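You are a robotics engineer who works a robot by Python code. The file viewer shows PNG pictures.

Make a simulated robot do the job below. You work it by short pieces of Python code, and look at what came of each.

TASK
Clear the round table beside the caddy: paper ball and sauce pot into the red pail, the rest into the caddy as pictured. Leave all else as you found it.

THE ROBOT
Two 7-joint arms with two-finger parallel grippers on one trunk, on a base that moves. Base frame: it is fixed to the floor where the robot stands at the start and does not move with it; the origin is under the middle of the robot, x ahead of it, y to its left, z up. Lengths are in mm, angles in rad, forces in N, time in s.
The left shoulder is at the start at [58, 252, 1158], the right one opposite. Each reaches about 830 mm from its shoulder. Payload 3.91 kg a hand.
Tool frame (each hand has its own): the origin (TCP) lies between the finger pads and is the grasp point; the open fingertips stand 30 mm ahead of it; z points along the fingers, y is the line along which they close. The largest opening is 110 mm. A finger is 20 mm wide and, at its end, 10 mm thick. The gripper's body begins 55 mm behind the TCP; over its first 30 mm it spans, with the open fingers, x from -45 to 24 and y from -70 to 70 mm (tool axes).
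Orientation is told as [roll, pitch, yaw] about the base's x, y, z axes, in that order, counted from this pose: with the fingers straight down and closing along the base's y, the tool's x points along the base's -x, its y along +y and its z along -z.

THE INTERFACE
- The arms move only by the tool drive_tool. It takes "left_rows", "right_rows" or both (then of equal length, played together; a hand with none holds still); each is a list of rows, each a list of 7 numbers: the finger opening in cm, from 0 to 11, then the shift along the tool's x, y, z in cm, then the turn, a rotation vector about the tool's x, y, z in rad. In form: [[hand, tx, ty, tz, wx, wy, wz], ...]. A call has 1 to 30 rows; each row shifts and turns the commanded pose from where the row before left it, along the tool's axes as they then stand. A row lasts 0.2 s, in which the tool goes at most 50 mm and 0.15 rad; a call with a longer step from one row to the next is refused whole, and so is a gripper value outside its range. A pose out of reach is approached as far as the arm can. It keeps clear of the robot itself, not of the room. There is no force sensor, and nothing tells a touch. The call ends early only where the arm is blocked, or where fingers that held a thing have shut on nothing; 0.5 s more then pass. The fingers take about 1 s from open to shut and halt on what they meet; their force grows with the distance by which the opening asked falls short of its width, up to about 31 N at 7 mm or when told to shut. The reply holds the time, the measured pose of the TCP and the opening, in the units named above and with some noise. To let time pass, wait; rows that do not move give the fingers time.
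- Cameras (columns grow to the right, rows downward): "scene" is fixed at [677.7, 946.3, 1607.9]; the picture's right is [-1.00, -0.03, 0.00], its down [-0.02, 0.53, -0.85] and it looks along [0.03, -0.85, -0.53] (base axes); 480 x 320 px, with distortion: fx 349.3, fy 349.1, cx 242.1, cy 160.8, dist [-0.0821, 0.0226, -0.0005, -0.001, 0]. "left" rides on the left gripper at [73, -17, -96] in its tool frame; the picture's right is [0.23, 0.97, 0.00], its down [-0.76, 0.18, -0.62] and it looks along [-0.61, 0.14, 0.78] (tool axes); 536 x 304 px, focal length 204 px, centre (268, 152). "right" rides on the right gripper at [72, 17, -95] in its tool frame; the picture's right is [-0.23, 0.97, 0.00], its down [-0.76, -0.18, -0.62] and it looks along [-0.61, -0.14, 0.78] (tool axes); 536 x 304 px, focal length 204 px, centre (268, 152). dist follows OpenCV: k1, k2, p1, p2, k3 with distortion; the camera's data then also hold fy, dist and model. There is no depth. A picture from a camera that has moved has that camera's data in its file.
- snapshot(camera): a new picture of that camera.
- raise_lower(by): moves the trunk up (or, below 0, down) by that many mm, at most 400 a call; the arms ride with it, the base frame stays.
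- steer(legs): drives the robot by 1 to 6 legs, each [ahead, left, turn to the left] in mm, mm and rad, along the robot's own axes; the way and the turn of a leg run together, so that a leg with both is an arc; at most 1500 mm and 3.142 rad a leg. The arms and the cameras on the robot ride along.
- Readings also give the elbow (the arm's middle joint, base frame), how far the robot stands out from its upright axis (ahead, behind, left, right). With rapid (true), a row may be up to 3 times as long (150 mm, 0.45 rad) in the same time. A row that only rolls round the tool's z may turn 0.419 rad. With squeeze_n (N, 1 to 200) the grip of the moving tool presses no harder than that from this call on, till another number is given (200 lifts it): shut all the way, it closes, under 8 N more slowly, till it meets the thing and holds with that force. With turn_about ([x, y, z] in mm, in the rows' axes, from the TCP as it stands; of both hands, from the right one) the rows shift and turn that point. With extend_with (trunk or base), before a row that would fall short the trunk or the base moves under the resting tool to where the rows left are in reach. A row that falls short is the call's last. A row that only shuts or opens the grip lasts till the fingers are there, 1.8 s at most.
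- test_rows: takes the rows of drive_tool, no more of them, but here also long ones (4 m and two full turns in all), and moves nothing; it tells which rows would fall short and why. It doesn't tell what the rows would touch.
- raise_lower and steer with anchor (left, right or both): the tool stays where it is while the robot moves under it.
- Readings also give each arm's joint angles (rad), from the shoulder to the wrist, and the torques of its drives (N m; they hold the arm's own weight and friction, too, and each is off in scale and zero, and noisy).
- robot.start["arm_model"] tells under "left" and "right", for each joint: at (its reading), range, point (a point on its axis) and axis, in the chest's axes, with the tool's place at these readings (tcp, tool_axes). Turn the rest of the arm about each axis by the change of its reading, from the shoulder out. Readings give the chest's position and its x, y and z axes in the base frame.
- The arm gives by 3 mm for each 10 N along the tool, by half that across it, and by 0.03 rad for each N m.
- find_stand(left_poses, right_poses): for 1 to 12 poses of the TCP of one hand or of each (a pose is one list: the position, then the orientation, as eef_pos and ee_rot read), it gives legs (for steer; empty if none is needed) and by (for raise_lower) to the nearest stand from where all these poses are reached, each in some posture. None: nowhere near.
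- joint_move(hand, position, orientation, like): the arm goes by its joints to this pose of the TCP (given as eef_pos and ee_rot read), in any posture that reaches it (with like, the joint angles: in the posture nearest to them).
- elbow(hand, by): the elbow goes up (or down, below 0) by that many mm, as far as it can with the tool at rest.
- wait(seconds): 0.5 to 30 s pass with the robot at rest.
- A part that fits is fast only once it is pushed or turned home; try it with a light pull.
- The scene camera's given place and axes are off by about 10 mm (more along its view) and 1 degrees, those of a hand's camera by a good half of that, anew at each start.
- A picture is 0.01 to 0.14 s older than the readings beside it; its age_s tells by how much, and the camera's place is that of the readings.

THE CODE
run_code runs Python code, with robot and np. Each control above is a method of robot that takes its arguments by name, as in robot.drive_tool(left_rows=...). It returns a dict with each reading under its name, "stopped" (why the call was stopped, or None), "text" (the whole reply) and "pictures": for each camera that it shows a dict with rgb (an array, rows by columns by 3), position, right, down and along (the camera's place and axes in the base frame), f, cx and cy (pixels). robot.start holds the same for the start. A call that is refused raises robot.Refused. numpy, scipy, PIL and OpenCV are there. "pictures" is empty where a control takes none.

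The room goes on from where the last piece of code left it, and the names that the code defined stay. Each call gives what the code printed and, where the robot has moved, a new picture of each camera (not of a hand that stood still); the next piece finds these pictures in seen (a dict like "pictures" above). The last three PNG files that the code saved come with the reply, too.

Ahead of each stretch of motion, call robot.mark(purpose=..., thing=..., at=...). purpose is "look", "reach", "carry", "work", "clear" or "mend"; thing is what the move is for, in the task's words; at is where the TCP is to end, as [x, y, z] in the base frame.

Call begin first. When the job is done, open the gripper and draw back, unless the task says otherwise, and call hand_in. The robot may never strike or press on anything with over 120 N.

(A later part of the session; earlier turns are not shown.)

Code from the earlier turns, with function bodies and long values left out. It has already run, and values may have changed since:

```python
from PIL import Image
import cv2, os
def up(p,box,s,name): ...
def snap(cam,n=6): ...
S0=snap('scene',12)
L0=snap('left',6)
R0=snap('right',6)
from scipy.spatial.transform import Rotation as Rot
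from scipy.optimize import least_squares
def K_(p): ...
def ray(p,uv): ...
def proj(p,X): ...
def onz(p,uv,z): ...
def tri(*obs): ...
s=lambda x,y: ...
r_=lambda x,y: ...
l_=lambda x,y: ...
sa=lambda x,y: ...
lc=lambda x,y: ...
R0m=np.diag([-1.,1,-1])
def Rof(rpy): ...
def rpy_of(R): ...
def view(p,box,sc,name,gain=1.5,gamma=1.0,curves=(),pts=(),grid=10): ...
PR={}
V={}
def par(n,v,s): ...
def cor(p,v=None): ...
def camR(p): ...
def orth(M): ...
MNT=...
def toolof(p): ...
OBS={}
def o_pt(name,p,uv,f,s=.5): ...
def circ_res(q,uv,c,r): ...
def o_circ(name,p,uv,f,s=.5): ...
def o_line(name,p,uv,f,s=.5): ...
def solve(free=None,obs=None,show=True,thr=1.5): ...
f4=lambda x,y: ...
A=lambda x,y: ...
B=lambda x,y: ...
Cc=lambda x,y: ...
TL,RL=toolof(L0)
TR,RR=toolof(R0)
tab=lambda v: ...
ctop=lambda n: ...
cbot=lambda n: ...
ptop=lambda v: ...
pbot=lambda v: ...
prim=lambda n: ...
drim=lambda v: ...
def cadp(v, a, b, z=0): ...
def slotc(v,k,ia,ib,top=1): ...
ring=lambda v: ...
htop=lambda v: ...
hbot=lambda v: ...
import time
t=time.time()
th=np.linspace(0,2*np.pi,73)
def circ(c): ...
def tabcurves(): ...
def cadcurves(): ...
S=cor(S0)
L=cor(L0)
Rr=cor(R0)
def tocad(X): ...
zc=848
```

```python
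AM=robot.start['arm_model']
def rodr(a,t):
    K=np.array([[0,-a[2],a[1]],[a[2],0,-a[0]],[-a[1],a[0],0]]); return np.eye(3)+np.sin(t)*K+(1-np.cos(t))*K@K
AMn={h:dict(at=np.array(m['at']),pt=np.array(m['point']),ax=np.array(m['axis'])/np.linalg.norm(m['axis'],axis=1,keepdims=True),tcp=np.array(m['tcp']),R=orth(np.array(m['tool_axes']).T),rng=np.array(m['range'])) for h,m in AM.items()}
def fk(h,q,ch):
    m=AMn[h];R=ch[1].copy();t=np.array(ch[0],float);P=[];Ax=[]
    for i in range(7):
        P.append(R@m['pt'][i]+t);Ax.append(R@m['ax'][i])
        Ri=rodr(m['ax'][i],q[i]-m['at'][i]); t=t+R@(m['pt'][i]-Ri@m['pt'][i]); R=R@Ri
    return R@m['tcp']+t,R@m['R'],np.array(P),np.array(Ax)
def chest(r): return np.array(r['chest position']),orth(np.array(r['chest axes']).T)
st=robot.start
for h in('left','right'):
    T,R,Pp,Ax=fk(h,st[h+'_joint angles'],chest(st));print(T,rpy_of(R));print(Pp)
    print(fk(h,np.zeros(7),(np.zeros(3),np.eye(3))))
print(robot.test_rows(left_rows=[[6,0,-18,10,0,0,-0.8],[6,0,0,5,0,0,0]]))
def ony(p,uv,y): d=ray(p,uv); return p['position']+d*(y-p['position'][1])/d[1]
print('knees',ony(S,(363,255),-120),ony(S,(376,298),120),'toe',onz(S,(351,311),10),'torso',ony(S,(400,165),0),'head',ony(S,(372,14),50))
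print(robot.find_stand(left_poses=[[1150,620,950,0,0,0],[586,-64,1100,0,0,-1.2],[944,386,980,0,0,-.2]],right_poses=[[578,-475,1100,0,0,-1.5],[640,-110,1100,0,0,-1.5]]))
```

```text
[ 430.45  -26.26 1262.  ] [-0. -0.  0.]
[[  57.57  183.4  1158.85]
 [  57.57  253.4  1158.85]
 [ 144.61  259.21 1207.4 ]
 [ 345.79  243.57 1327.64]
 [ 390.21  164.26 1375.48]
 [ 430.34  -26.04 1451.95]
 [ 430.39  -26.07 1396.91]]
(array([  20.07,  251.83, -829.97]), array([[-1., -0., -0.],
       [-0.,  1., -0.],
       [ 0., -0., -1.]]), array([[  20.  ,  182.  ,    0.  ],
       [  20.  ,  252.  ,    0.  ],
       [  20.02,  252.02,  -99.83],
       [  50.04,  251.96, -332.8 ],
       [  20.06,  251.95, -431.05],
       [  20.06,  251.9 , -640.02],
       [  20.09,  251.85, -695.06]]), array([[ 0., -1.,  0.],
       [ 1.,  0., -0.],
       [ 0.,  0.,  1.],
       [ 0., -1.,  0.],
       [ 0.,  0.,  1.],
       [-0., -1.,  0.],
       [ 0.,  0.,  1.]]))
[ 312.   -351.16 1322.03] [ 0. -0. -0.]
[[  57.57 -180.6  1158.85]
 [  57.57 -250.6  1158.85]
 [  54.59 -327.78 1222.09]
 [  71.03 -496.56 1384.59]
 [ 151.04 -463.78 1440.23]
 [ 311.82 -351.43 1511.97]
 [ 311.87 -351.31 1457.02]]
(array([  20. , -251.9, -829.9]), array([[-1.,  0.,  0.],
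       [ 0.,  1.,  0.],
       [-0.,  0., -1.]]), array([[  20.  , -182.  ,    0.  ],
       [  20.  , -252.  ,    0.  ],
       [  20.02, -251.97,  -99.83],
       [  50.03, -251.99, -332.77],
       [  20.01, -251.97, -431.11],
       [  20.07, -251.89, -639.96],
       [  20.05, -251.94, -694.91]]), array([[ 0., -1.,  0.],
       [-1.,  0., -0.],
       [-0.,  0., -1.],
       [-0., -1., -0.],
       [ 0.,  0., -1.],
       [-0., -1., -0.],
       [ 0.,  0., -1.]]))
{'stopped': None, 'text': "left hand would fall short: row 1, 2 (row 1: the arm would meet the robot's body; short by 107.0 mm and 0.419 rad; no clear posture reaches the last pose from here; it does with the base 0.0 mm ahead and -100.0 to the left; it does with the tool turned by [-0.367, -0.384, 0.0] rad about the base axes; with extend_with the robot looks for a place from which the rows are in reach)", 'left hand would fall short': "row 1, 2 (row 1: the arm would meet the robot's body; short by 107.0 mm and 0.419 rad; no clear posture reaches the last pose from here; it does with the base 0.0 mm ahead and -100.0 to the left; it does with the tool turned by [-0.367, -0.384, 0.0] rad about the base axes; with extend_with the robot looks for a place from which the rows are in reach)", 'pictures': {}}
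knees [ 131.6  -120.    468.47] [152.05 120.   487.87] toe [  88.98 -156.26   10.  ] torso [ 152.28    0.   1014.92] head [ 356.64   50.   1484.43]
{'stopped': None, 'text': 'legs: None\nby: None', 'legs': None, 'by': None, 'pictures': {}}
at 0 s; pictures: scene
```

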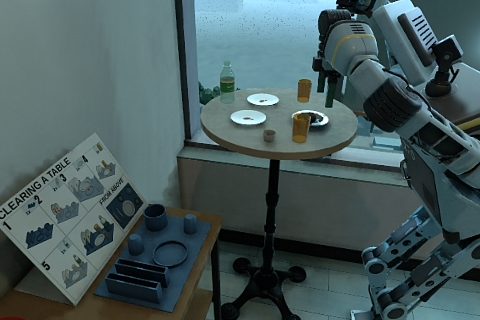

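```python
Rx=lambda t:rodr([1,0,0],t);Ry=lambda t:rodr([0,1,0],t);Rz=lambda t:rodr([0,0,1],t)
RNG=AMn['left']['rng']; U_=np.array([30,0,-332.8]);F_=np.array([-30,0,-307.2])
q4s=np.linspace(.19,2.513,300);d4=np.array([np.linalg.norm(U_+Ry(-q)@F_) for q in q4s])
wrap=lambda a:(a+np.pi)%(2*np.pi)-np.pi
unit=lambda v:np.array(v,float)/np.linalg.norm(v)
def ik(h,T,R,ch,sw):
    sg=1 if h=='left' else -1
    Rl=ch[1].T@R; W=ch[1].T@(np.array(T)-190*R[:,2]-ch[0])-[20,252*sg,0]; d=np.linalg.norm(W)
    if d>d4[0] or d<d4[-1]: return []
    q4=np.interp(-d,-d4,q4s); w0=unit(U_+Ry(-q4)@F_); e0=unit(U_-w0*(U_@w0)); w=W/d
    dn=ch[1].T@[0,0,-1.]; e=unit(dn-w*(dn@w)); e=rodr(w,sg*sw)@e
    Rs=np.stack([w,e,np.cross(w,e)],1)@np.stack([w0,e0,np.cross(w0,e0)],0)
    b=np.arcsin(np.clip(-Rs[1,2],-1,1));a=np.arctan2(Rs[0,2],Rs[2,2]);c=np.arctan2(Rs[1,0],Rs[1,1])
    M=(Rs@Ry(-q4)).T@Rl@R0m.T
    b2=np.arccos(np.clip(M[2,2],-1,1));a2=np.arctan2(M[1,2],M[0,2]);c2=np.arctan2(M[2,1],-M[2,0])
    out=[]
    for (x,y,z) in((a,b,c),(a+np.pi,np.pi-b,c+np.pi)):
        for (x2,y2,z2) in((a2,b2,c2),(a2+np.pi,-b2,c2+np.pi)):
            q=wrap(np.array([-x,sg*y,sg*z,q4,sg*x2,-y2,sg*z2]))
            if np.all(q>RNG[:,0])and np.all(q<RNG[:,1]): out.append(q)
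    return out
def marg(q): return float(np.min(np.minimum(q-RNG[:,0],RNG[:,1]-q)))
def swof(h,q,ch):
    T,R,P,_=fk(h,q,ch);w=unit(P[5]-P[1]);e=P[3]-P[1];e=unit(e-w*(e@w));dn=np.array([0,0,-1.]);dn=unit(dn-w*(dn@w))
    return (1 if h=='left' else -1)*np.arctan2(np.cross(dn,e)@w,dn@e)
def feas(h,T,R,ch,sws=np.radians(np.arange(0,181,20))):
    sg=1 if h=='left' else -1
    d=np.linalg.norm(ch[1].T@(np.array(T)-190*R[:,2]-ch[0])-[20,252*sg,0])
    return f'd={d:.0f} '+' '.join(f"{np.degrees(s):.0f}:{max(marg(q) for q in Q):.2f}" for s in sws for Q in[ik(h,T,R,ch,s)] if Q)
ch0=chest(st)
for h in('left','right'):
    q=np.array(st[h+'_joint angles']);sw=swof(h,q,ch0);T,R,_,_=fk(h,q,ch0);print(h,np.degrees(sw),ik(h,T,R,ch0,sw))
def chat(x,y,hd,z=1261,pitch=.43,cx=38): return np.array([x,y,z])+Rz(hd)@[cx,0,0],Rz(hd)@Ry(pitch)
for nm,ch in(('now',ch0),('up',chat(0,0,0))):
    for h in('left','right'):
        print(nm,h,'ball',feas(h,[426,-210,1108],Rof([0,0,0]),ch));print(nm,h,'pot',feas(h,[586,-64,1104],Rof([0,0,0]),ch))
def rows_between(T0,R0_,T1,R1,g):
    return [g,*(R0_.T@(np.array(T1)-T0)/10),*Rot.from_matrix(R0_.T@R1).as_rotvec()]
for yaw in(-1,0,1):
    print(robot.test_rows(right_rows=[rows_between(TR,RR,[426,-210,1160],Rof([0,0,yaw]),6),[6,0,0,5,0,0,0]],left_rows=[rows_between(TL,RL,[586,-64,1200],Rof([0,0,0]),6),[6,0,0,9,0,0,0]])['text'])
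    print(robot.test_rows(left_rows=[rows_between(TL,RL,[426,-210,1160],Rof([0,0,yaw]),6),[6,0,0,5,0,0,0]])['text'])
```

```text
left 95.85549264370364 [array([ 2.51,  0.06, -1.33,  1.27,  2.01, -1.94,  1.36]), array([ 2.51,  0.06, -1.33,  1.27, -1.13,  1.94, -1.78])]
right 104.21476788330247 [array([ 0.48,  2.26,  0.63,  1.79,  2.46, -1.92,  0.61]), array([ 0.48,  2.26,  0.63,  1.79, -0.68,  1.92, -2.53])]
now left ball d=608 
now left pot d=631 60:0.08 80:0.14 100:0.15 120:0.13 140:0.08 160:0.01
now right ball d=396 80:0.12 100:0.40 120:0.14
now right pot d=576 80:0.14 100:0.33 120:0.50 140:0.26
up left ball d=594 
up left pot d=618 20:0.00 40:0.08 60:0.17 80:0.21 100:0.22 120:0.19 140:0.12
up right ball d=375 80:0.23 100:0.43 120:0.27
up right pot d=564 60:0.08 80:0.28 100:0.48 120:0.52 140:0.21
left hand would fall short: row 1, 2 (row 1: the arm would meet the robot's body; short by 59.0 mm and 0.0 rad; no clear posture reaches the last pose from here; it does with the base 100.0 mm ahead and 0.0 to the left; it does with the tool turned by [0.0, -0.262, 0.0] rad about the base axes; with extend_with the robot looks for a place from which the rows are in reach)
left hand would fall short: row 1, 2 (row 1: the arm would meet the robot's body; short by 110.0 mm and 0.541 rad; no clear posture reaches the last pose from here; it does with the base 0.0 mm ahead and -100.0 to the left; it does with the tool turned by [-0.436, -0.279, 0.0] rad about the base axes; with extend_with the robot looks for a place from which the rows are in reach)
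left hand would fall short: row 1, 2 (row 1: the arm would meet the robot's body; short by 58.0 mm and 0.0 rad; no clear posture reaches the last pose from here; it does with the base 100.0 mm ahead and 0.0 to the left; it does with the tool turned by [0.0, -0.262, 0.0] rad about the base axes; with extend_with the robot looks for a place from which the rows are in reach)
left hand would fall short: row 1, 2 (row 1: the arm would meet the robot's body; short by 108.0 mm and 0.0 rad; no clear posture reaches the last pose from here; it does with the base 0.0 mm ahead and -100.0 to the left; it does with the tool turned by [-0.524, 0.0, 0.0] rad about the base axes; with extend_with the robot looks for a place from which the rows are in reach)
left hand would fall short: row 1, 2 (row 1: the arm would meet the robot's body; short by 59.0 mm and 0.0 rad; no clear posture reaches the last pose from here; it does with the base 100.0 mm ahead and 0.0 to the left; it does with the tool turned by [0.0, -0.262, 0.0] rad about the base axes; with extend_with the robot looks for a place from which the rows are in reach)
left hand would fall short: row 1, 2 (row 1: the arm would meet the robot's body; short by 109.0 mm and 0.524 rad; no clear posture reaches the last pose from here; it does with the base 0.0 mm ahead and -100.0 to the left; it does with the tool turned by [-0.506, -0.105, 0.0] rad about the base axes; with extend_with the robot looks for a place from which the rows are in reach)
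at 0 s; pictures: scene
```

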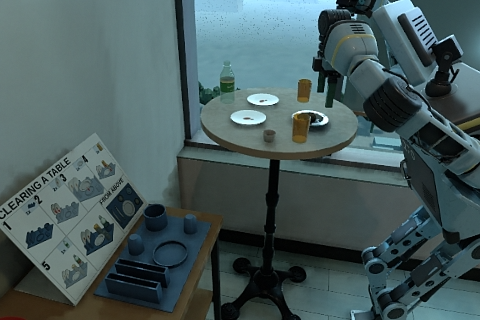

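```python
ST={'r':st}
def rep(r,keys=None):
    ST['r']=r
    print('t',r['time'],'stopped',r['stopped'])
    for h in('left','right'):
        q=np.array(r[h+'_joint angles'])
        print(h,r[h+'_eef_pos'],r[h+'_ee_rot'],'gap',r[h+'_finger_gap'],'q',q,'elb',np.round(r[h+'_elbow']),'sw %.0f'%np.degrees(swof(h,q,chest(r))))
    print('base',r['robot x, y, heading'],'chest',r['chest position'],r['chest axes'][0],'travel',r['trunk travel left (down, up)'],'out',r['stands out'])
    ex={k:v for k,v in r.items() if k not in st}
    if ex: print(ex)
    return r
robot.mark(purpose='reach',thing='paper ball',at=[430,-210,1108])
r=rep(robot.raise_lower(by=90,anchor='both'))
```

```text
t 2.1 stopped None
left [433.1, -26.9, 1259.8] [0.0, 0.003, 0.0] gap 109.7 q [ 2.1   0.08 -1.52  1.31 -1.21  1.75 -1.87] elb [ 314.  251. 1386.] sw 100
right [314.2, -352.8, 1320.5] [0.0, -0.001, -0.002] gap 109.8 q [ 0.07  2.23  0.5   1.94 -0.81  1.64 -2.54] elb [  47. -506. 1471.] sw 112
base [2.6, -0.8, -0.003] chest [-12.4, -0.3, 1259.1] [0.9903, 0.0001, -0.1391] travel [-510.0, 4.0] out [479.0, 280.0, 318.0, 587.0]
at 2 s; pictures: scene
```

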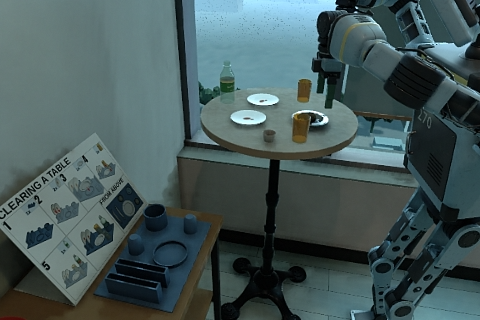

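```python
def snap(cam,n=5):
    ims=[];pos=[]
    for i in range(n):
        r=robot.snapshot(camera=cam); p=r['pictures'][cam]; ims.append(p['rgb'].astype(np.float32)); pos.append(p['position'])
    p=dict(p); p['rgb']=np.clip(np.mean(ims,0),0,255).astype(np.uint8); p['f32']=np.mean(ims,0); p['cam']=cam; p['posall']=np.array(pos)
    return p
S1=snap('scene',8);L1=snap('left');R1=snap('right')
print(L1['posall'],toolof(L1)[0],rpy_of(toolof(L1)[1])*1000,toolof(R1)[0])
def onplane(q,uv,P0,n): d=ray(q,uv).reshape(-1,3); return (q['position']+d*(((P0-q['position'])@n)/(d@n))[:,None]).squeeze()
for u in[(614,90),(570,79),(540,85),(465,160),(405,162),(320,240),(130,400),(235,430),(65,402),(100,474)]:
    print(u,[RL.T@(onplane(L,f4(*u),TL+RL@[x,0,0],RL[:,0])-TL) for x in(10,6)])
view(cor(S1),(280,0,480,200),7,'a.png',gain=2)
# ball
bl=[(445,40),(460,130),(510,205),(600,262),(700,280),(750,240),(768,200),(755,110),(690,25)]
bl=np.array([((x+.5)/6-.5,(y+.5)/6-.5) for x,y in bl])
br=np.array([((x+.5)/6+220-.5,(y+.5)/6+50-.5) for x,y in[(795,278),(845,245),(905,265),(920,310),(918,360)]])
bs=np.array([A(1160,628),A(1200,655),A(1210,690)])
def sph(q,uv,c,r):
    d=ray(q,uv);w=c-q['position'];return np.linalg.norm(np.cross(d,w),axis=1)-r
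x=least_squares(lambda x:np.r_[sph(L,bl,x[:3],x[3]),sph(Rr,br,x[:3],x[3]),sph(S,bs,x[:3],x[3])].ravel(),[430,-210,1090,20]);print(x.x,x.fun)
ball=x.x
```

```text
[[ 359.   -45.8 1354.4]
 [ 359.   -45.8 1354.4]
 [ 359.   -45.8 1354.4]
 [ 359.   -45.8 1354.4]
 [ 359.   -45.8 1354.4]] [ 431.72  -28.63 1258.21] [0.95 2.76 1.03] [ 313.26 -351.44 1318.1 ]
(614, 90) [array([ 10.  , -54.86,  28.26]), array([  6.  , -57.71,  36.4 ])]
(570, 79) [array([ 10.  , -61.1 ,  28.89]), array([  6.  , -64.39,  37.07])]
(540, 85) [array([ 10.  , -63.73,  25.22]), array([  6.  , -67.21,  33.14])]
(465, 160) [array([ 10.  , -63.25,   2.74]), array([  6.  , -66.7 ,   9.04])]
(405, 162) [array([ 10. , -68.4,   0. ]), array([  6.  , -72.21,   6.1 ])]
(320, 240) [array([ 10.  , -67.88, -16.36]), array([  6.  , -71.66, -11.44])]
(130, 400) [array([ 10.  , -68.07, -39.11]), array([  6.  , -71.86, -35.83])]
(235, 430) [array([ 10.  , -59.94, -40.54]), array([  6.  , -63.15, -37.37])]
(65, 402) [array([ 10.  , -71.62, -40.15]), array([  6.  , -75.67, -36.94])]
(100, 474) [array([ 10.  , -65.04, -45.91]), array([  6.  , -68.62, -43.13])]
[ 429.64 -209.89 1082.67   22.58] [ 1.22  0.24  0.28 -0.04  1.28 -0.32 -0.59 -0.47  0.29 -2.08  1.1   0.56 -1.68  0.84 -2.09 -0.12  1.56]
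at 2 s; pictures: a.png
```

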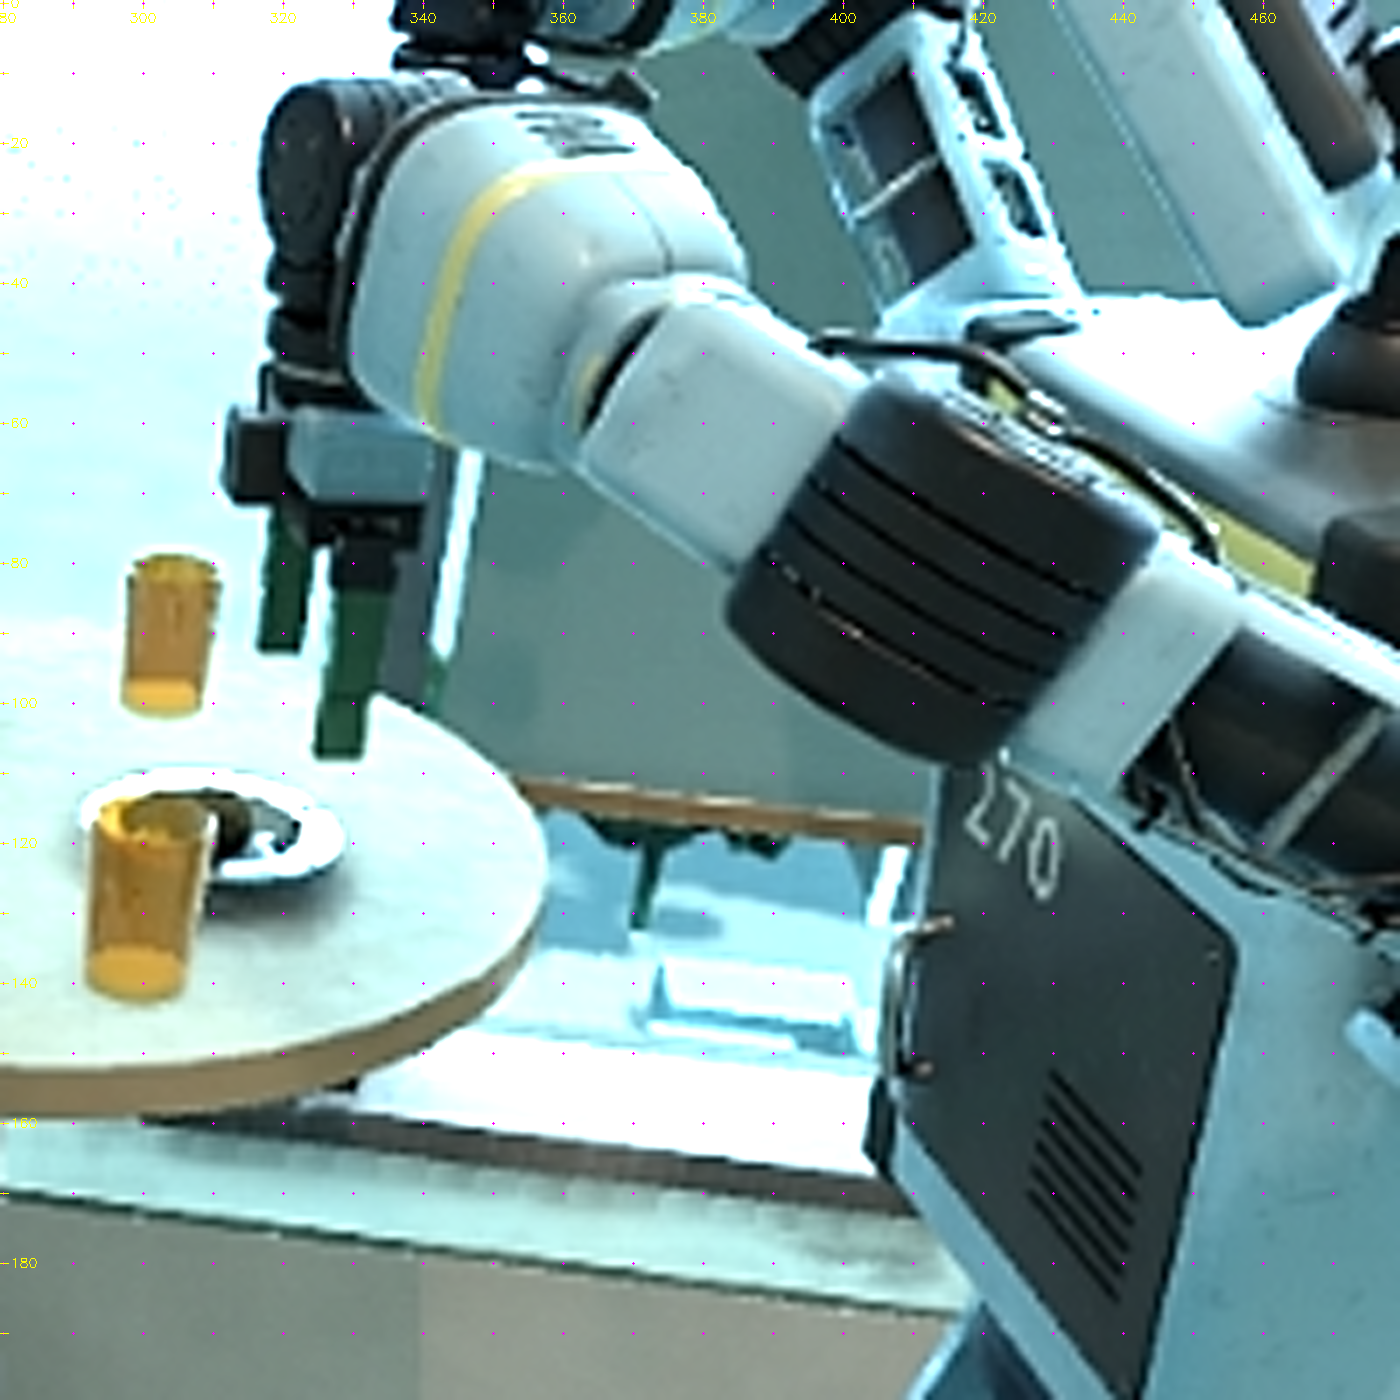

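```python
from scipy.spatial.transform import Slerp
from scipy.ndimage import uniform_filter1d, map_coordinates, gaussian_filter
CMD={};GAP={'left':110,'right':110}
def sync(h):
    p=snap(h,1); CMD[h]=toolof(p); return CMD[h]
def plan(h,wps,v=45,w=.135,sm=1.5,start=None):
    T,R=CMD[h] if start is None else start[:2];g=GAP[h] if start is None else start[2]
    Ts=[T];Rs=[R];gs=[g];ts=[0]
    for wp in wps:
        T1=np.array(wp[0],float) if wp[0] is not None else Ts[-1];R1=wp[1] if len(wp)>1 and wp[1] is not None else Rs[-1];g1=wp[2] if len(wp)>2 and wp[2] is not None else gs[-1]
        vv=wp[3] if len(wp)>3 else v
        dt=max(np.linalg.norm(T1-Ts[-1])/vv,Rot.from_matrix(Rs[-1].T@R1).magnitude()/w,.3)
        Ts.append(T1);Rs.append(R1);gs.append(g1);ts.append(ts[-1]+dt)
    n=int(np.ceil(ts[-1]+sm));ts=np.array(ts)*(n-sm)/ts[-1];k=20
    tt=np.clip(np.arange(n*k+1)/k-sm/2,0,ts[-1])
    X=np.stack([np.interp(tt,ts,c) for c in np.c_[np.array(Ts),gs].T],1);Q=Slerp(ts,Rot.from_matrix(np.array(Rs)))(tt).as_quat()
    for i in range(1,len(Q)):
        if Q[i]@Q[i-1]<0:Q[i]*=-1
    m=int(sm*k)//2*2+1;X=uniform_filter1d(X,m,0,mode='nearest');Q=uniform_filter1d(Q,m,0,mode='nearest')
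    out=[(X[i*k,:3],Rot.from_quat(Q[i*k]).as_matrix(),X[i*k,3]) for i in range(1,n+1)];out[-1]=(Ts[-1],Rs[-1],gs[-1])
    # openings in steps of 4 mm or more
    last=g;o=[]
    for T_,R_,g_ in out:
        if abs(g_-gs[-1])<4 : g_=gs[-1]
        elif abs(g_-last)<4: g_=last
        last=g_;o.append((T_,R_,g_))
    return o
def torows(h,ps):
    T,R=CMD[h];rows=[]
    for T1,R1,g in ps: rows.append([float(x) for x in rows_between(T,R,T1,R1,float(np.clip(g/10,0,11)))]);T,R=T1,R1
    return rows
def pad(P):
    n=max(len(p) for p in P.values());return {h:p+[p[-1]]*(n-len(p)) for h,p in P.items()},n
def test(**P):
    P,n=pad(P)
    if n>30: idx=np.unique(np.round(np.linspace(0,n-1,30)).astype(int));P={h:[p[i] for i in idx] for h,p in P.items()}
    t=robot.test_rows(**{h+'_rows':torows(h,p) for h,p in P.items()})['text'];print('rows',n,t);return 'fall short' not in t
def run(kw={},**P):
    P,n=pad(P);k=-(-n//30);m=-(-n//k)
    for i in range(0,n,m):
        r=robot.drive_tool(**{h+'_rows':torows(h,p[i:i+m]) for h,p in P.items()},**kw)
        for h,p in P.items(): e=p[i:i+m][-1];CMD[h]=(e[0],e[1]);GAP[h]=e[2]
        bad=r['stopped'] or any(np.linalg.norm(np.array(r[h+'_eef_pos'])-CMD[h][0])>9 for h in P)
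        if bad: print('!!',r['text']);break
    rep(r);r['bad']=bad
    return r
def grip(g,sq=None,**k):
    return run(kw={} if sq is None else dict(squeeze_n=sq),**{h:[(*CMD[h],gg)] for h,gg in g.items()})
def boxpts(x,y,z,s=8):
    G=np.stack(np.meshgrid(*[np.linspace(a,b,max(2,int(abs(b-a)/s)+1)) for a,b in(x,y,z)],indexing='ij'),-1);m=np.ones(G.shape[:3],bool);m[1:-1,1:-1,1:-1]=0;return G[m]
CAMB={h:boxpts((-23,23),(-23,23),(-28,4))@MNT[h][1].T+MNT[h][0] for h in MNT}
def handpts(h,g):
    f=np.r_[boxpts((-10,10),(g/2,g/2+10),(2,30),5),boxpts((-11,11),(g/2,g/2+14),(-42,2))];f=np.r_[f,f*[1,-1,1]]
    w=max(55,g/2+16)
    b=np.r_[boxpts((-13,13),(-g/2-16,g/2+16),(-55,-42)),boxpts((-45,24),(-w,w),(-85,-55)),boxpts((-50,45),(-52,52),(-200,-85),12),boxpts((30,80),(-25,25),(-145,-110),12),CAMB[h]]
    return f,b
def sd_cyl(P,c,r,z0,z1):
    d=np.c_[np.linalg.norm(P[:,:2]-c[:2],axis=1)-r,np.maximum(z0-P[:,2],P[:,2]-z1)];return np.linalg.norm(np.maximum(d,0),axis=1)+np.minimum(d.max(1),0)
def sd_box(P,lo,hi):
    d=np.maximum(np.array(lo)-P,P-np.array(hi));return np.linalg.norm(np.maximum(d,0),axis=1)+np.minimum(d.max(1),0)
ONTAB={'cupA':(29,85),'cupB':(29,85),'pot':(23,29),'pl1':(67,12),'pl2':(67,12),'dish':(68,19),'bot':(31,168)};INCAD=set();PAIL=[1155,620,95,1000]
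def world(P):
    zt=V['tab'][2];D={'table':sd_cyl(P,V['tab'],300,zt-30,zt)}
    for n,(r,hh) in ONTAB.items(): D[n]=sd_cyl(P,V[n],r,zt,zt+hh)
    x,y,z,t=V['cad'];d=P-[x,y,z];Q=np.c_[-d[:,0]*np.sin(t)+d[:,1]*np.cos(t),d[:,0]*np.cos(t)+d[:,1]*np.sin(t),d[:,2]]
    D['trolley']=sd_box(Q,[-45,-28,-850],[900,445,0]);D['wall']=470-Q[:,1];D['window']=Q[:,0]+820
    a=.62;Q2=np.c_[Q[:,0],(Q[:,1]-242)*np.cos(a)-Q[:,2]*np.sin(a),(Q[:,1]-242)*np.sin(a)+Q[:,2]*np.cos(a)];D['poster']=sd_box(Q2,[-43,0,0],[383,5,300])
    s=V['slot']
    for k in(0,1):
        D[f'slot{k}']=sd_box(Q,[s[k]-11,s[2],0],[s[k]+11,s[3],s[5]]);D[f'peg{k}']=sd_cyl(Q,V['peg'][2*k:2*k+2],*((29,0,88) if f'cup{k}' in INCAD else(22,0,54)))
        if f'plate{k}' in INCAD: D[f'plate{k}']=sd_cyl(Q[:,[1,2,0]],np.array([(s[2]+s[3])/2,67]),67,s[k]-14,s[k]+14)
    D['hold']=sd_cyl(Q,V['hold'],36,0,168 if 'bot' in INCAD else 56);D['ring']=sd_cyl(Q,V['ring'],*((68,0,20) if 'dish' in INCAD else(51,0,11)))
    D['pail']=sd_cyl(P,np.array(PAIL),PAIL[2],848,PAIL[3])
    return D
def armpts(h,q,ch):
    _,_,P,_=fk(h,q,ch);s=np.linspace(0,1,12)[:,None];return np.r_[P[1]+s*(P[3]-P[1]),P[3]+s*(P[5]-P[3])]
def follow(h,ps,q=None,ch=None):
    q=np.array(ST['r'][h+'_joint angles']) if q is None else q.copy();ch=chest(ST['r']) if ch is None else ch;out=[]
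    for T1,R1,_ in ps:
        for it in range(8):
            T,R,P,Ax=fk(h,q,ch);J=np.r_[np.cross(Ax,T-P).T/300,Ax.T];e=np.r_[(T1-T)/300,Rot.from_matrix(R1@R.T).as_rotvec()]
            Wt=np.clip(np.minimum(q-RNG[:,0],RNG[:,1]-q)/.3,.03,1);q=np.clip(q+Wt*(J.T@np.linalg.solve((J*Wt)@J.T+1e-4*np.eye(6),e)),RNG[:,0],RNG[:,1])
        out.append(q.copy())
    return np.array(out)
def clear(h,ps,held=None,lim=45,q=None,ch=None,qs=None):
    ch=chest(ST['r']) if ch is None else ch;qs=follow(h,ps,q,ch) if qs is None else qs;M={}
    for i,(T,R,g) in enumerate(ps):
        f,b=handpts(h,g)
        for nm,P,rad in(('fing',f@R.T+T,0),('body',b@R.T+T,0),('arm',armpts(h,qs[i],ch),62))+((('held',held@R.T+T,0),) if held is not None else()):
            for n,d in world(P).items():
                d=d.min()-rad
                if d<M.get((nm,n),(lim,))[0]: M[(nm,n)]=(d,i)
    print(h,'clear:',', '.join(f'{a}-{b} {d:.0f}@{i}' for (a,b),(d,i) in M.items()),'| qend',qs[-1],'minmarg %.2f'%min(marg(q) for q in qs),'sw %.0f'%np.degrees(swof(h,qs[-1],ch)),'err %.0f'%max(np.linalg.norm(fk(h,q,ch)[0]-p[0]) for q,p in zip(qs,ps)))
    return qs
def handgap(P):
    from scipy.spatial import cKDTree
    P,n=pad(P);o=[]
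    for (Ta,Ra,ga),(Tb,Rb,gb) in zip(P['left'],P['right']):
        o.append(cKDTree(np.concatenate(handpts('left',ga))@Ra.T+Ta).query(np.concatenate(handpts('right',gb))@Rb.T+Tb)[0].min())
    print('hands apart',np.round(o))
def Rt(yaw,tilt=0,spin=0): return Rz(yaw)@Ry(-tilt)@Rz(spin)@R0m
sync('left');sync('right')
Rp=Rt(-.85,.36,-.35);Tp=np.array([*V['pot'],1068+19])-20*Rp[:,2]
Rb=Rt(0);Tb=np.array([430,-210,1068+9+30])
pl=plan('left',[(Tp-Rp[:,2]*40+[0,0,45],Rp,70),(Tp,Rp,70,25)]);pr=plan('right',[(Tb+[0,0,75],Rb,62),(Tb,Rb,62,25)])
test(left=pl,right=pr);clear('left',pl);clear('right',pr);handgap(dict(left=pl,right=pr))
```

```text
rows 15 left hand would fall short: row 9, 10, 11 (row 9: joint 7 at its end (1 is at the shoulder); short by 6.0 mm and 0.052 rad; another posture of the arm reaches the last pose; with extend_with the robot looks for a place from which the rows are in reach)
left clear: fing-cupA 9@13, fing-pot 10@14, body-cupA 2@13, fing-table 1@14, body-pot 44@14 | qend [ 1.92  0.11 -1.91  1.04 -1.29  1.06 -3.  ] minmarg 0.00 sw 111 err 66
right clear: arm-window 18@0, fing-dish -9@9, fing-table 9@9 | qend [-0.72  2.57  0.74  1.88 -1.07  1.08 -2.21] minmarg 0.00 sw 129 err 0
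hands apart [179. 161. 140. 115.  86.  61.  56.  61.  67.  72.  76.  76.  75.  76.  76.]
at 2 s; pictures: scene
```

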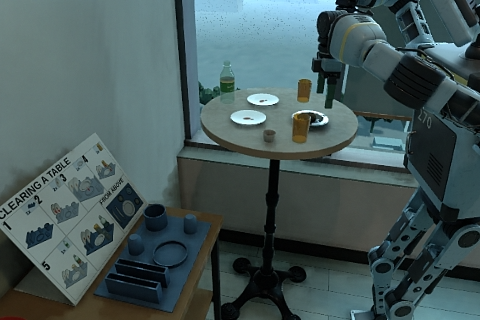

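```python
ch=chest(ST['r']);res=[]
for yaw in np.arange(-1.6,-.3,.2):
  for tilt in(.2,.27,.35):
    for ty in np.arange(-.9,2.6,.2):
        Rp=Rt(yaw,tilt,ty-yaw);Tp=np.array([*V['pot'],1068+19])-21*Rp[:,2]
        Q=[q for q in ik('left',Tp,Rp,ch,1.6) if q[5]>0]
        if not Q: continue
        f,b=handpts('left',64);c=world(np.r_[f,b]@Rp.T+Tp)['cupA'].min()
        res.append((c,yaw,tilt,ty,marg(Q[0]),Q[0][3],Rp[2,1]))
res.sort(reverse=True);print(np.array(res[:25]))
print(onz(S,(300,259),0),tocad(onz(S,(300,259),0)),tocad(onz(S,(230,244),0)))
```

```text
[[42.87 -1.6   0.35  0.5   0.29  0.58 -0.3 ]
 [41.83 -1.6   0.27  0.5   0.21  0.47 -0.23]
 [40.87 -1.6   0.35  0.7   0.29  0.58 -0.26]
 [40.35 -1.6   0.2   0.5   0.09  0.27 -0.17]
 [38.5  -1.6   0.27  0.7   0.21  0.47 -0.2 ]
 [37.27 -1.4   0.27  0.5   0.28  0.64 -0.25]
 [37.27 -1.6   0.27  0.3   0.21  0.47 -0.25]
 [37.01 -1.4   0.35  0.5   0.36  0.75 -0.32]
 [37.01 -1.6   0.35  0.3   0.29  0.58 -0.32]
 [36.96 -1.4   0.2   0.5   0.19  0.5  -0.19]
 [36.96 -1.6   0.2   0.3   0.09  0.27 -0.19]
 [36.15 -1.4   0.35  0.7   0.36  0.75 -0.3 ]
 [35.28 -1.6   0.2   0.7   0.09  0.27 -0.15]
 [35.07 -1.4   0.27  0.7   0.28  0.64 -0.23]
 [33.33 -1.2   0.2   0.5   0.24  0.61 -0.2 ]
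 [33.33 -1.4   0.2   0.3   0.19  0.5  -0.2 ]
 [33.33 -1.6   0.2   0.1   0.09  0.27 -0.2 ]
 [32.77 -1.4   0.2   0.7   0.19  0.5  -0.17]
 [32.41 -1.2   0.27  0.5   0.32  0.75 -0.26]
 [32.41 -1.4   0.27  0.3   0.28  0.64 -0.26]
 [32.41 -1.6   0.27  0.1   0.21  0.47 -0.26]
 [31.88 -1.6   0.35  0.9   0.29  0.58 -0.21]
 [30.82 -1.2   0.27  0.7   0.32  0.75 -0.25]
 [30.79 -1.6   0.35  0.1   0.29  0.58 -0.34]
 [30.76 -1.2   0.35  0.5   0.39  0.87 -0.34]]
[ 309.48 -527.82    0.  ] [-712.66 -317.4  -851.63] [-740.96  129.45 -851.63]
at 2 s; pictures: none, as the robot has not moved
```

```python
robot.mark(purpose='reach',thing='paper ball and sauce pot',at=[586,-64,1104])
r=rep(robot.steer(legs=[[62,0,0]]))
L2=snap('left');R2=snap('right');CMD['left']=toolof(L2);CMD['right']=toolof(R2);print(CMD['left'][0],CMD['right'][0])
Rp=Rt(0);Tp=np.array([*V['pot'],1068+7+30])
Rb=Rt(0);Tb=np.array([430,-210,1068+9+30])
pl=plan('left',[(Tp+[0,0,60],Rp,70),(Tp,Rp,70,25)]);pr=plan('right',[(Tb+[0,0,60],Rb,62),(Tb,Rb,62,25)])
test(left=pl,right=pr);clear('left',pl);clear('right',pr);handgap(dict(left=pl,right=pr))
view(cor(L2),(0,0,400,220),4,'b.png',gain=1.3,curves=tabcurves()+cadcurves())
view(cor(R2),(170,0,536,220),4,'c.png',gain=1.3,curves=tabcurves()+cadcurves())
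```

```text
t 3.7 stopped None
left [492.8, -28.3, 1262.1] [0.0, 0.0, 0.0] gap 109.7 q [ 2.1   0.09 -1.52  1.31 -1.21  1.75 -1.87] elb [ 377.  255. 1386.] sw 100
right [375.6, -352.9, 1322.4] [0.0, -0.004, -0.002] gap 109.8 q [ 0.07  2.23  0.5   1.95 -0.81  1.64 -2.54] elb [ 111. -505. 1468.] sw 112
base [63.4, 0.6, -0.003] chest [48.2, -0.3, 1258.6] [0.9906, 0.0, -0.1369] travel [-510.0, 4.0] out [476.0, 280.0, 318.0, 587.0]
[ 491.96  -27.59 1260.95] [ 373.56 -353.03 1320.64]
rows 9 every row is in reach
left clear: fing-cupA 41@1, fing-pot 12@5, fing-table 7@6, body-cupA 30@6 | qend [ 1.83 -0.14 -1.68  0.85 -1.4   1.56 -2.16] minmarg 0.25 sw 99 err 0
right clear: arm-window 29@0, fing-dish -9@8, fing-table 9@8 | qend [-0.57  2.55  0.64  2.12 -1.07  0.98 -2.11] minmarg 0.01 sw 133 err 0
hands apart [183. 163. 128.  99.  68.  47.  44.  45.  47.]
at 4 s; pictures: scene, right, left, b.png, c.png
```

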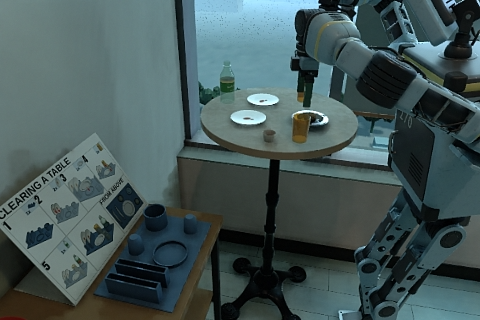

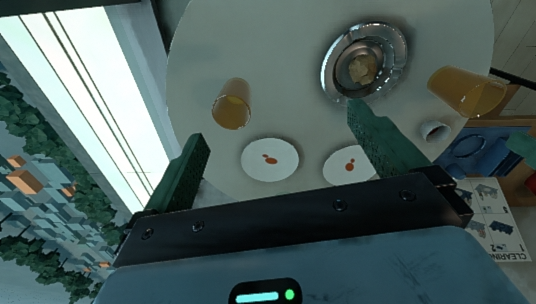

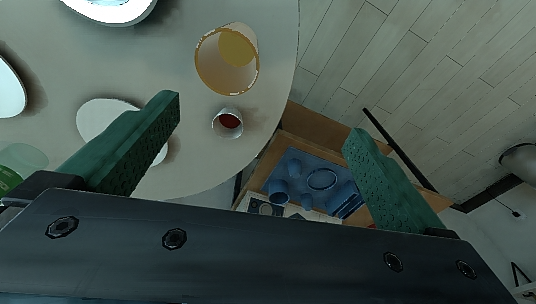

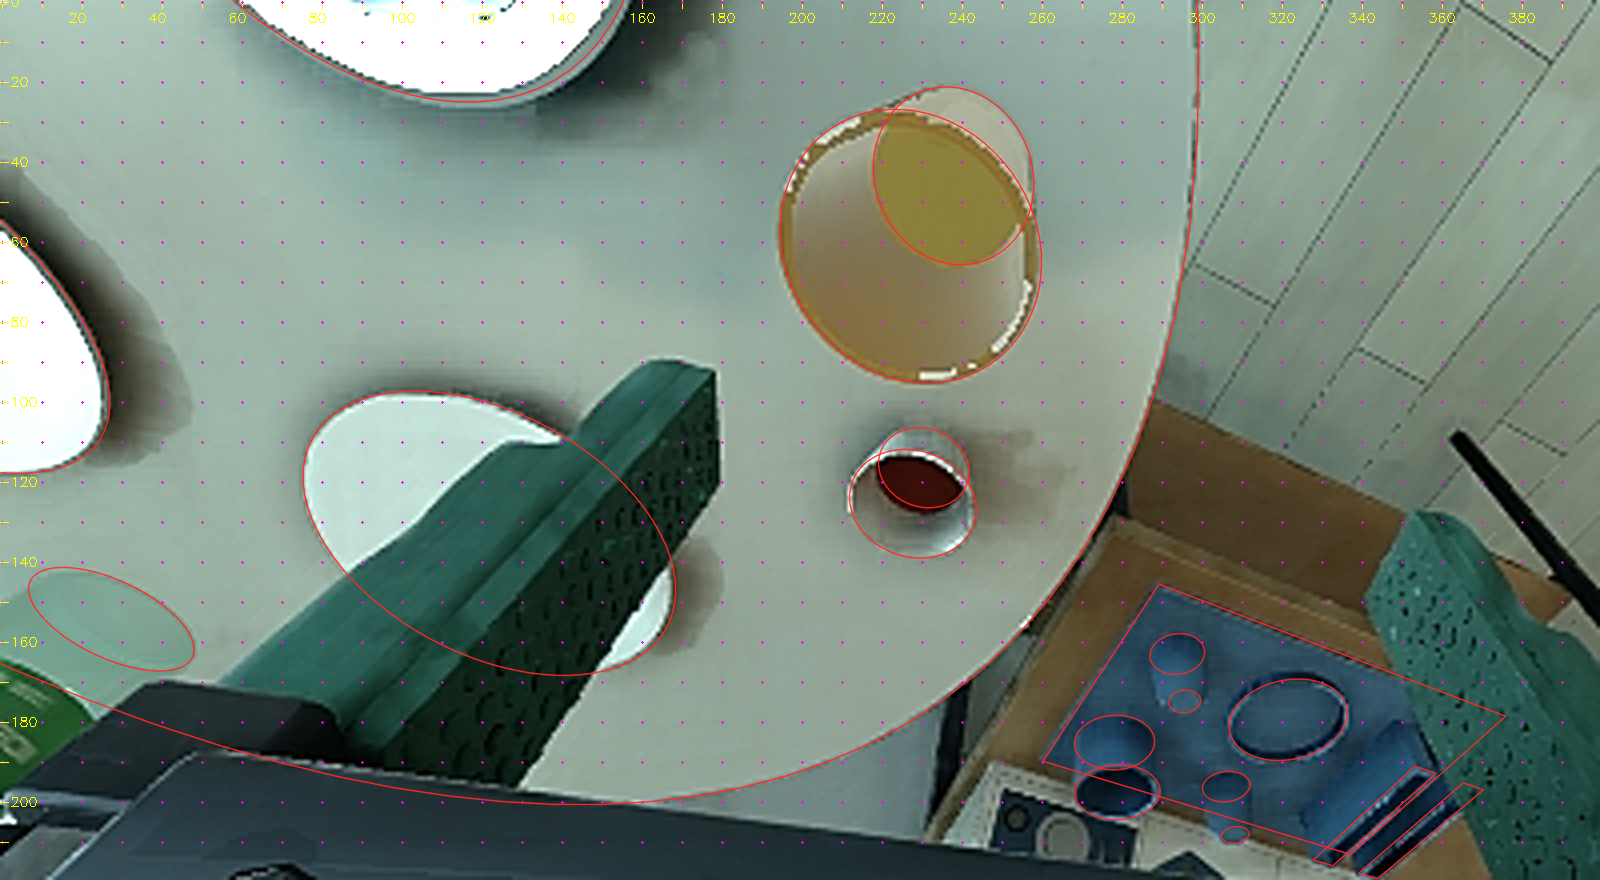

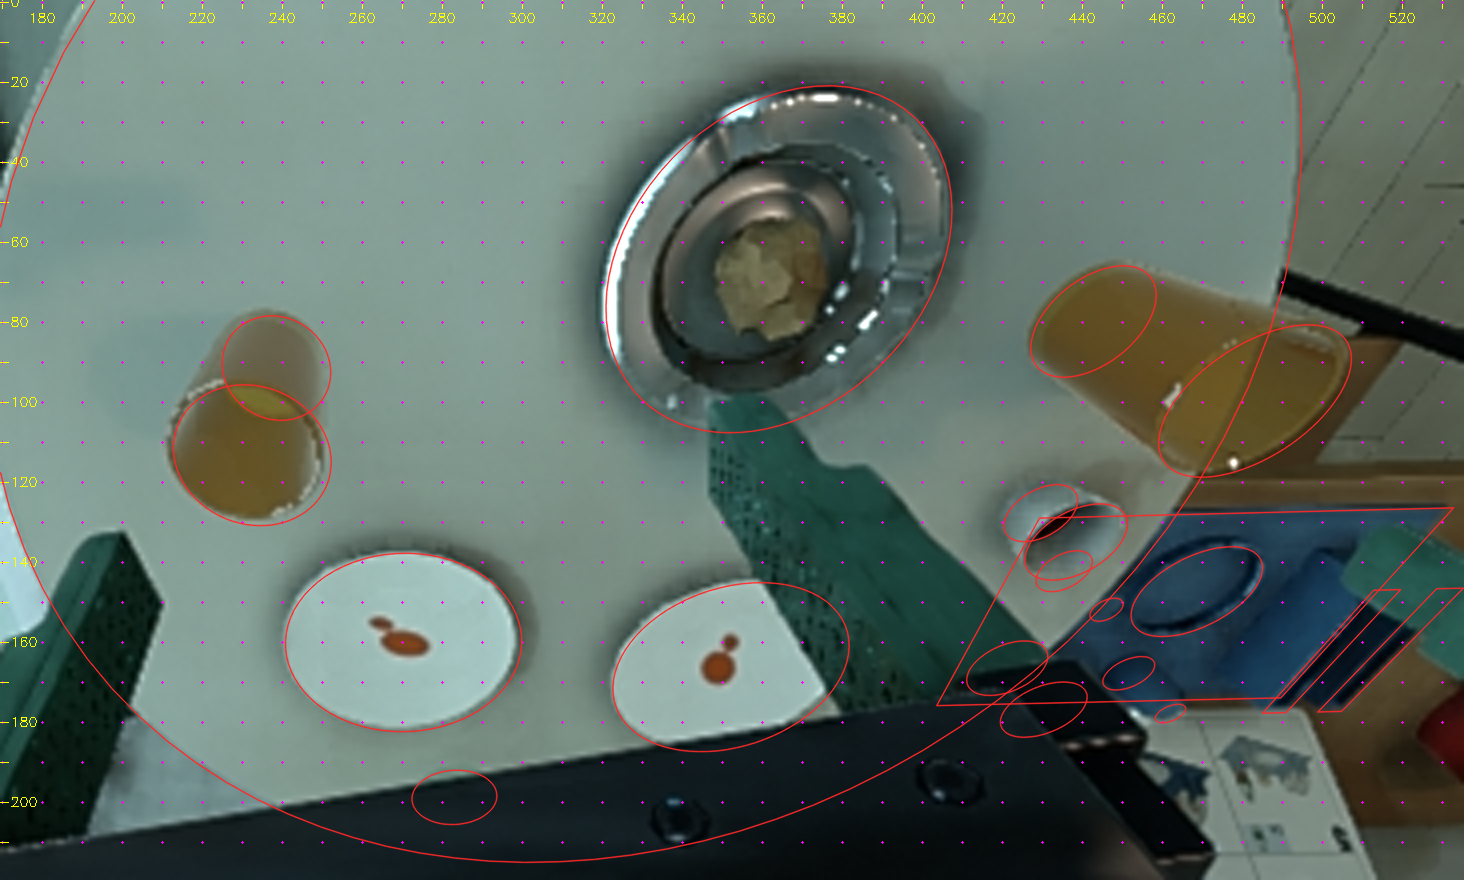

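```python
def px(box,sc): return lambda L_:(np.array(L_,float)+.5)/sc+np.array(box[:2])-.5
b2=px((170,0),4)([(715,275),(730,235),(760,218),(805,222),(825,255),(825,295),(800,332),(770,340),(735,325)])
x=least_squares(lambda x:np.r_[sph(L,bl,x[:3],x[3]),sph(Rr,br,x[:3],x[3]),sph(S,bs,x[:3],x[3]),sph(cor(R2),b2,x[:3],x[3])].ravel(),[430,-210,1090,20]);print(x.x)
Tb=np.array([*x.x[:2],1068+9+30])
pl=plan('left',[(Tp+[0,0,60],Rp,68),(Tp,Rp,68,20)]);pr=plan('right',[(Tb+[0,0,60],Rb,58),(Tb,Rb,58,20)])
r=run(left=pl,right=pr)
L3=snap('left');R3=snap('right')
view(cor(L3),(0,0,536,220),3,'b.png',gain=1.3,curves=tabcurves()+cadcurves())
view(cor(R3),(0,0,536,220),3,'c.png',gain=1.3,curves=tabcurves()+cadcurves())
```

```text
[ 428.54 -210.   1082.09   22.6 ]
t 6.0 stopped None
left [586.7, -63.5, 1105.5] [0.0, 0.004, 0.001] gap 68.3 q [ 1.83 -0.14 -1.68  0.84 -1.4   1.56 -2.16] elb [ 391.  175. 1292.] sw 99
right [430.6, -208.1, 1110.5] [-0.002, -0.001, -0.002] gap 57.9 q [-0.71  2.43  0.84  2.12 -1.2   1.14 -2.01] elb [ 283. -451. 1419.] sw 122
base [63.6, 0.6, -0.003] chest [50.2, 0.7, 1260.0] [0.9904, 0.0, -0.1383] travel [-510.0, 4.0] out [576.0, 280.0, 314.0, 529.0]
{"left joints allow a turn about the tool's z of": [0.698, -5.236], "right joints allow a turn about the tool's z of": [5.061, -1.047]}
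at 6 s; pictures: scene, right, left, b.png, c.png
```

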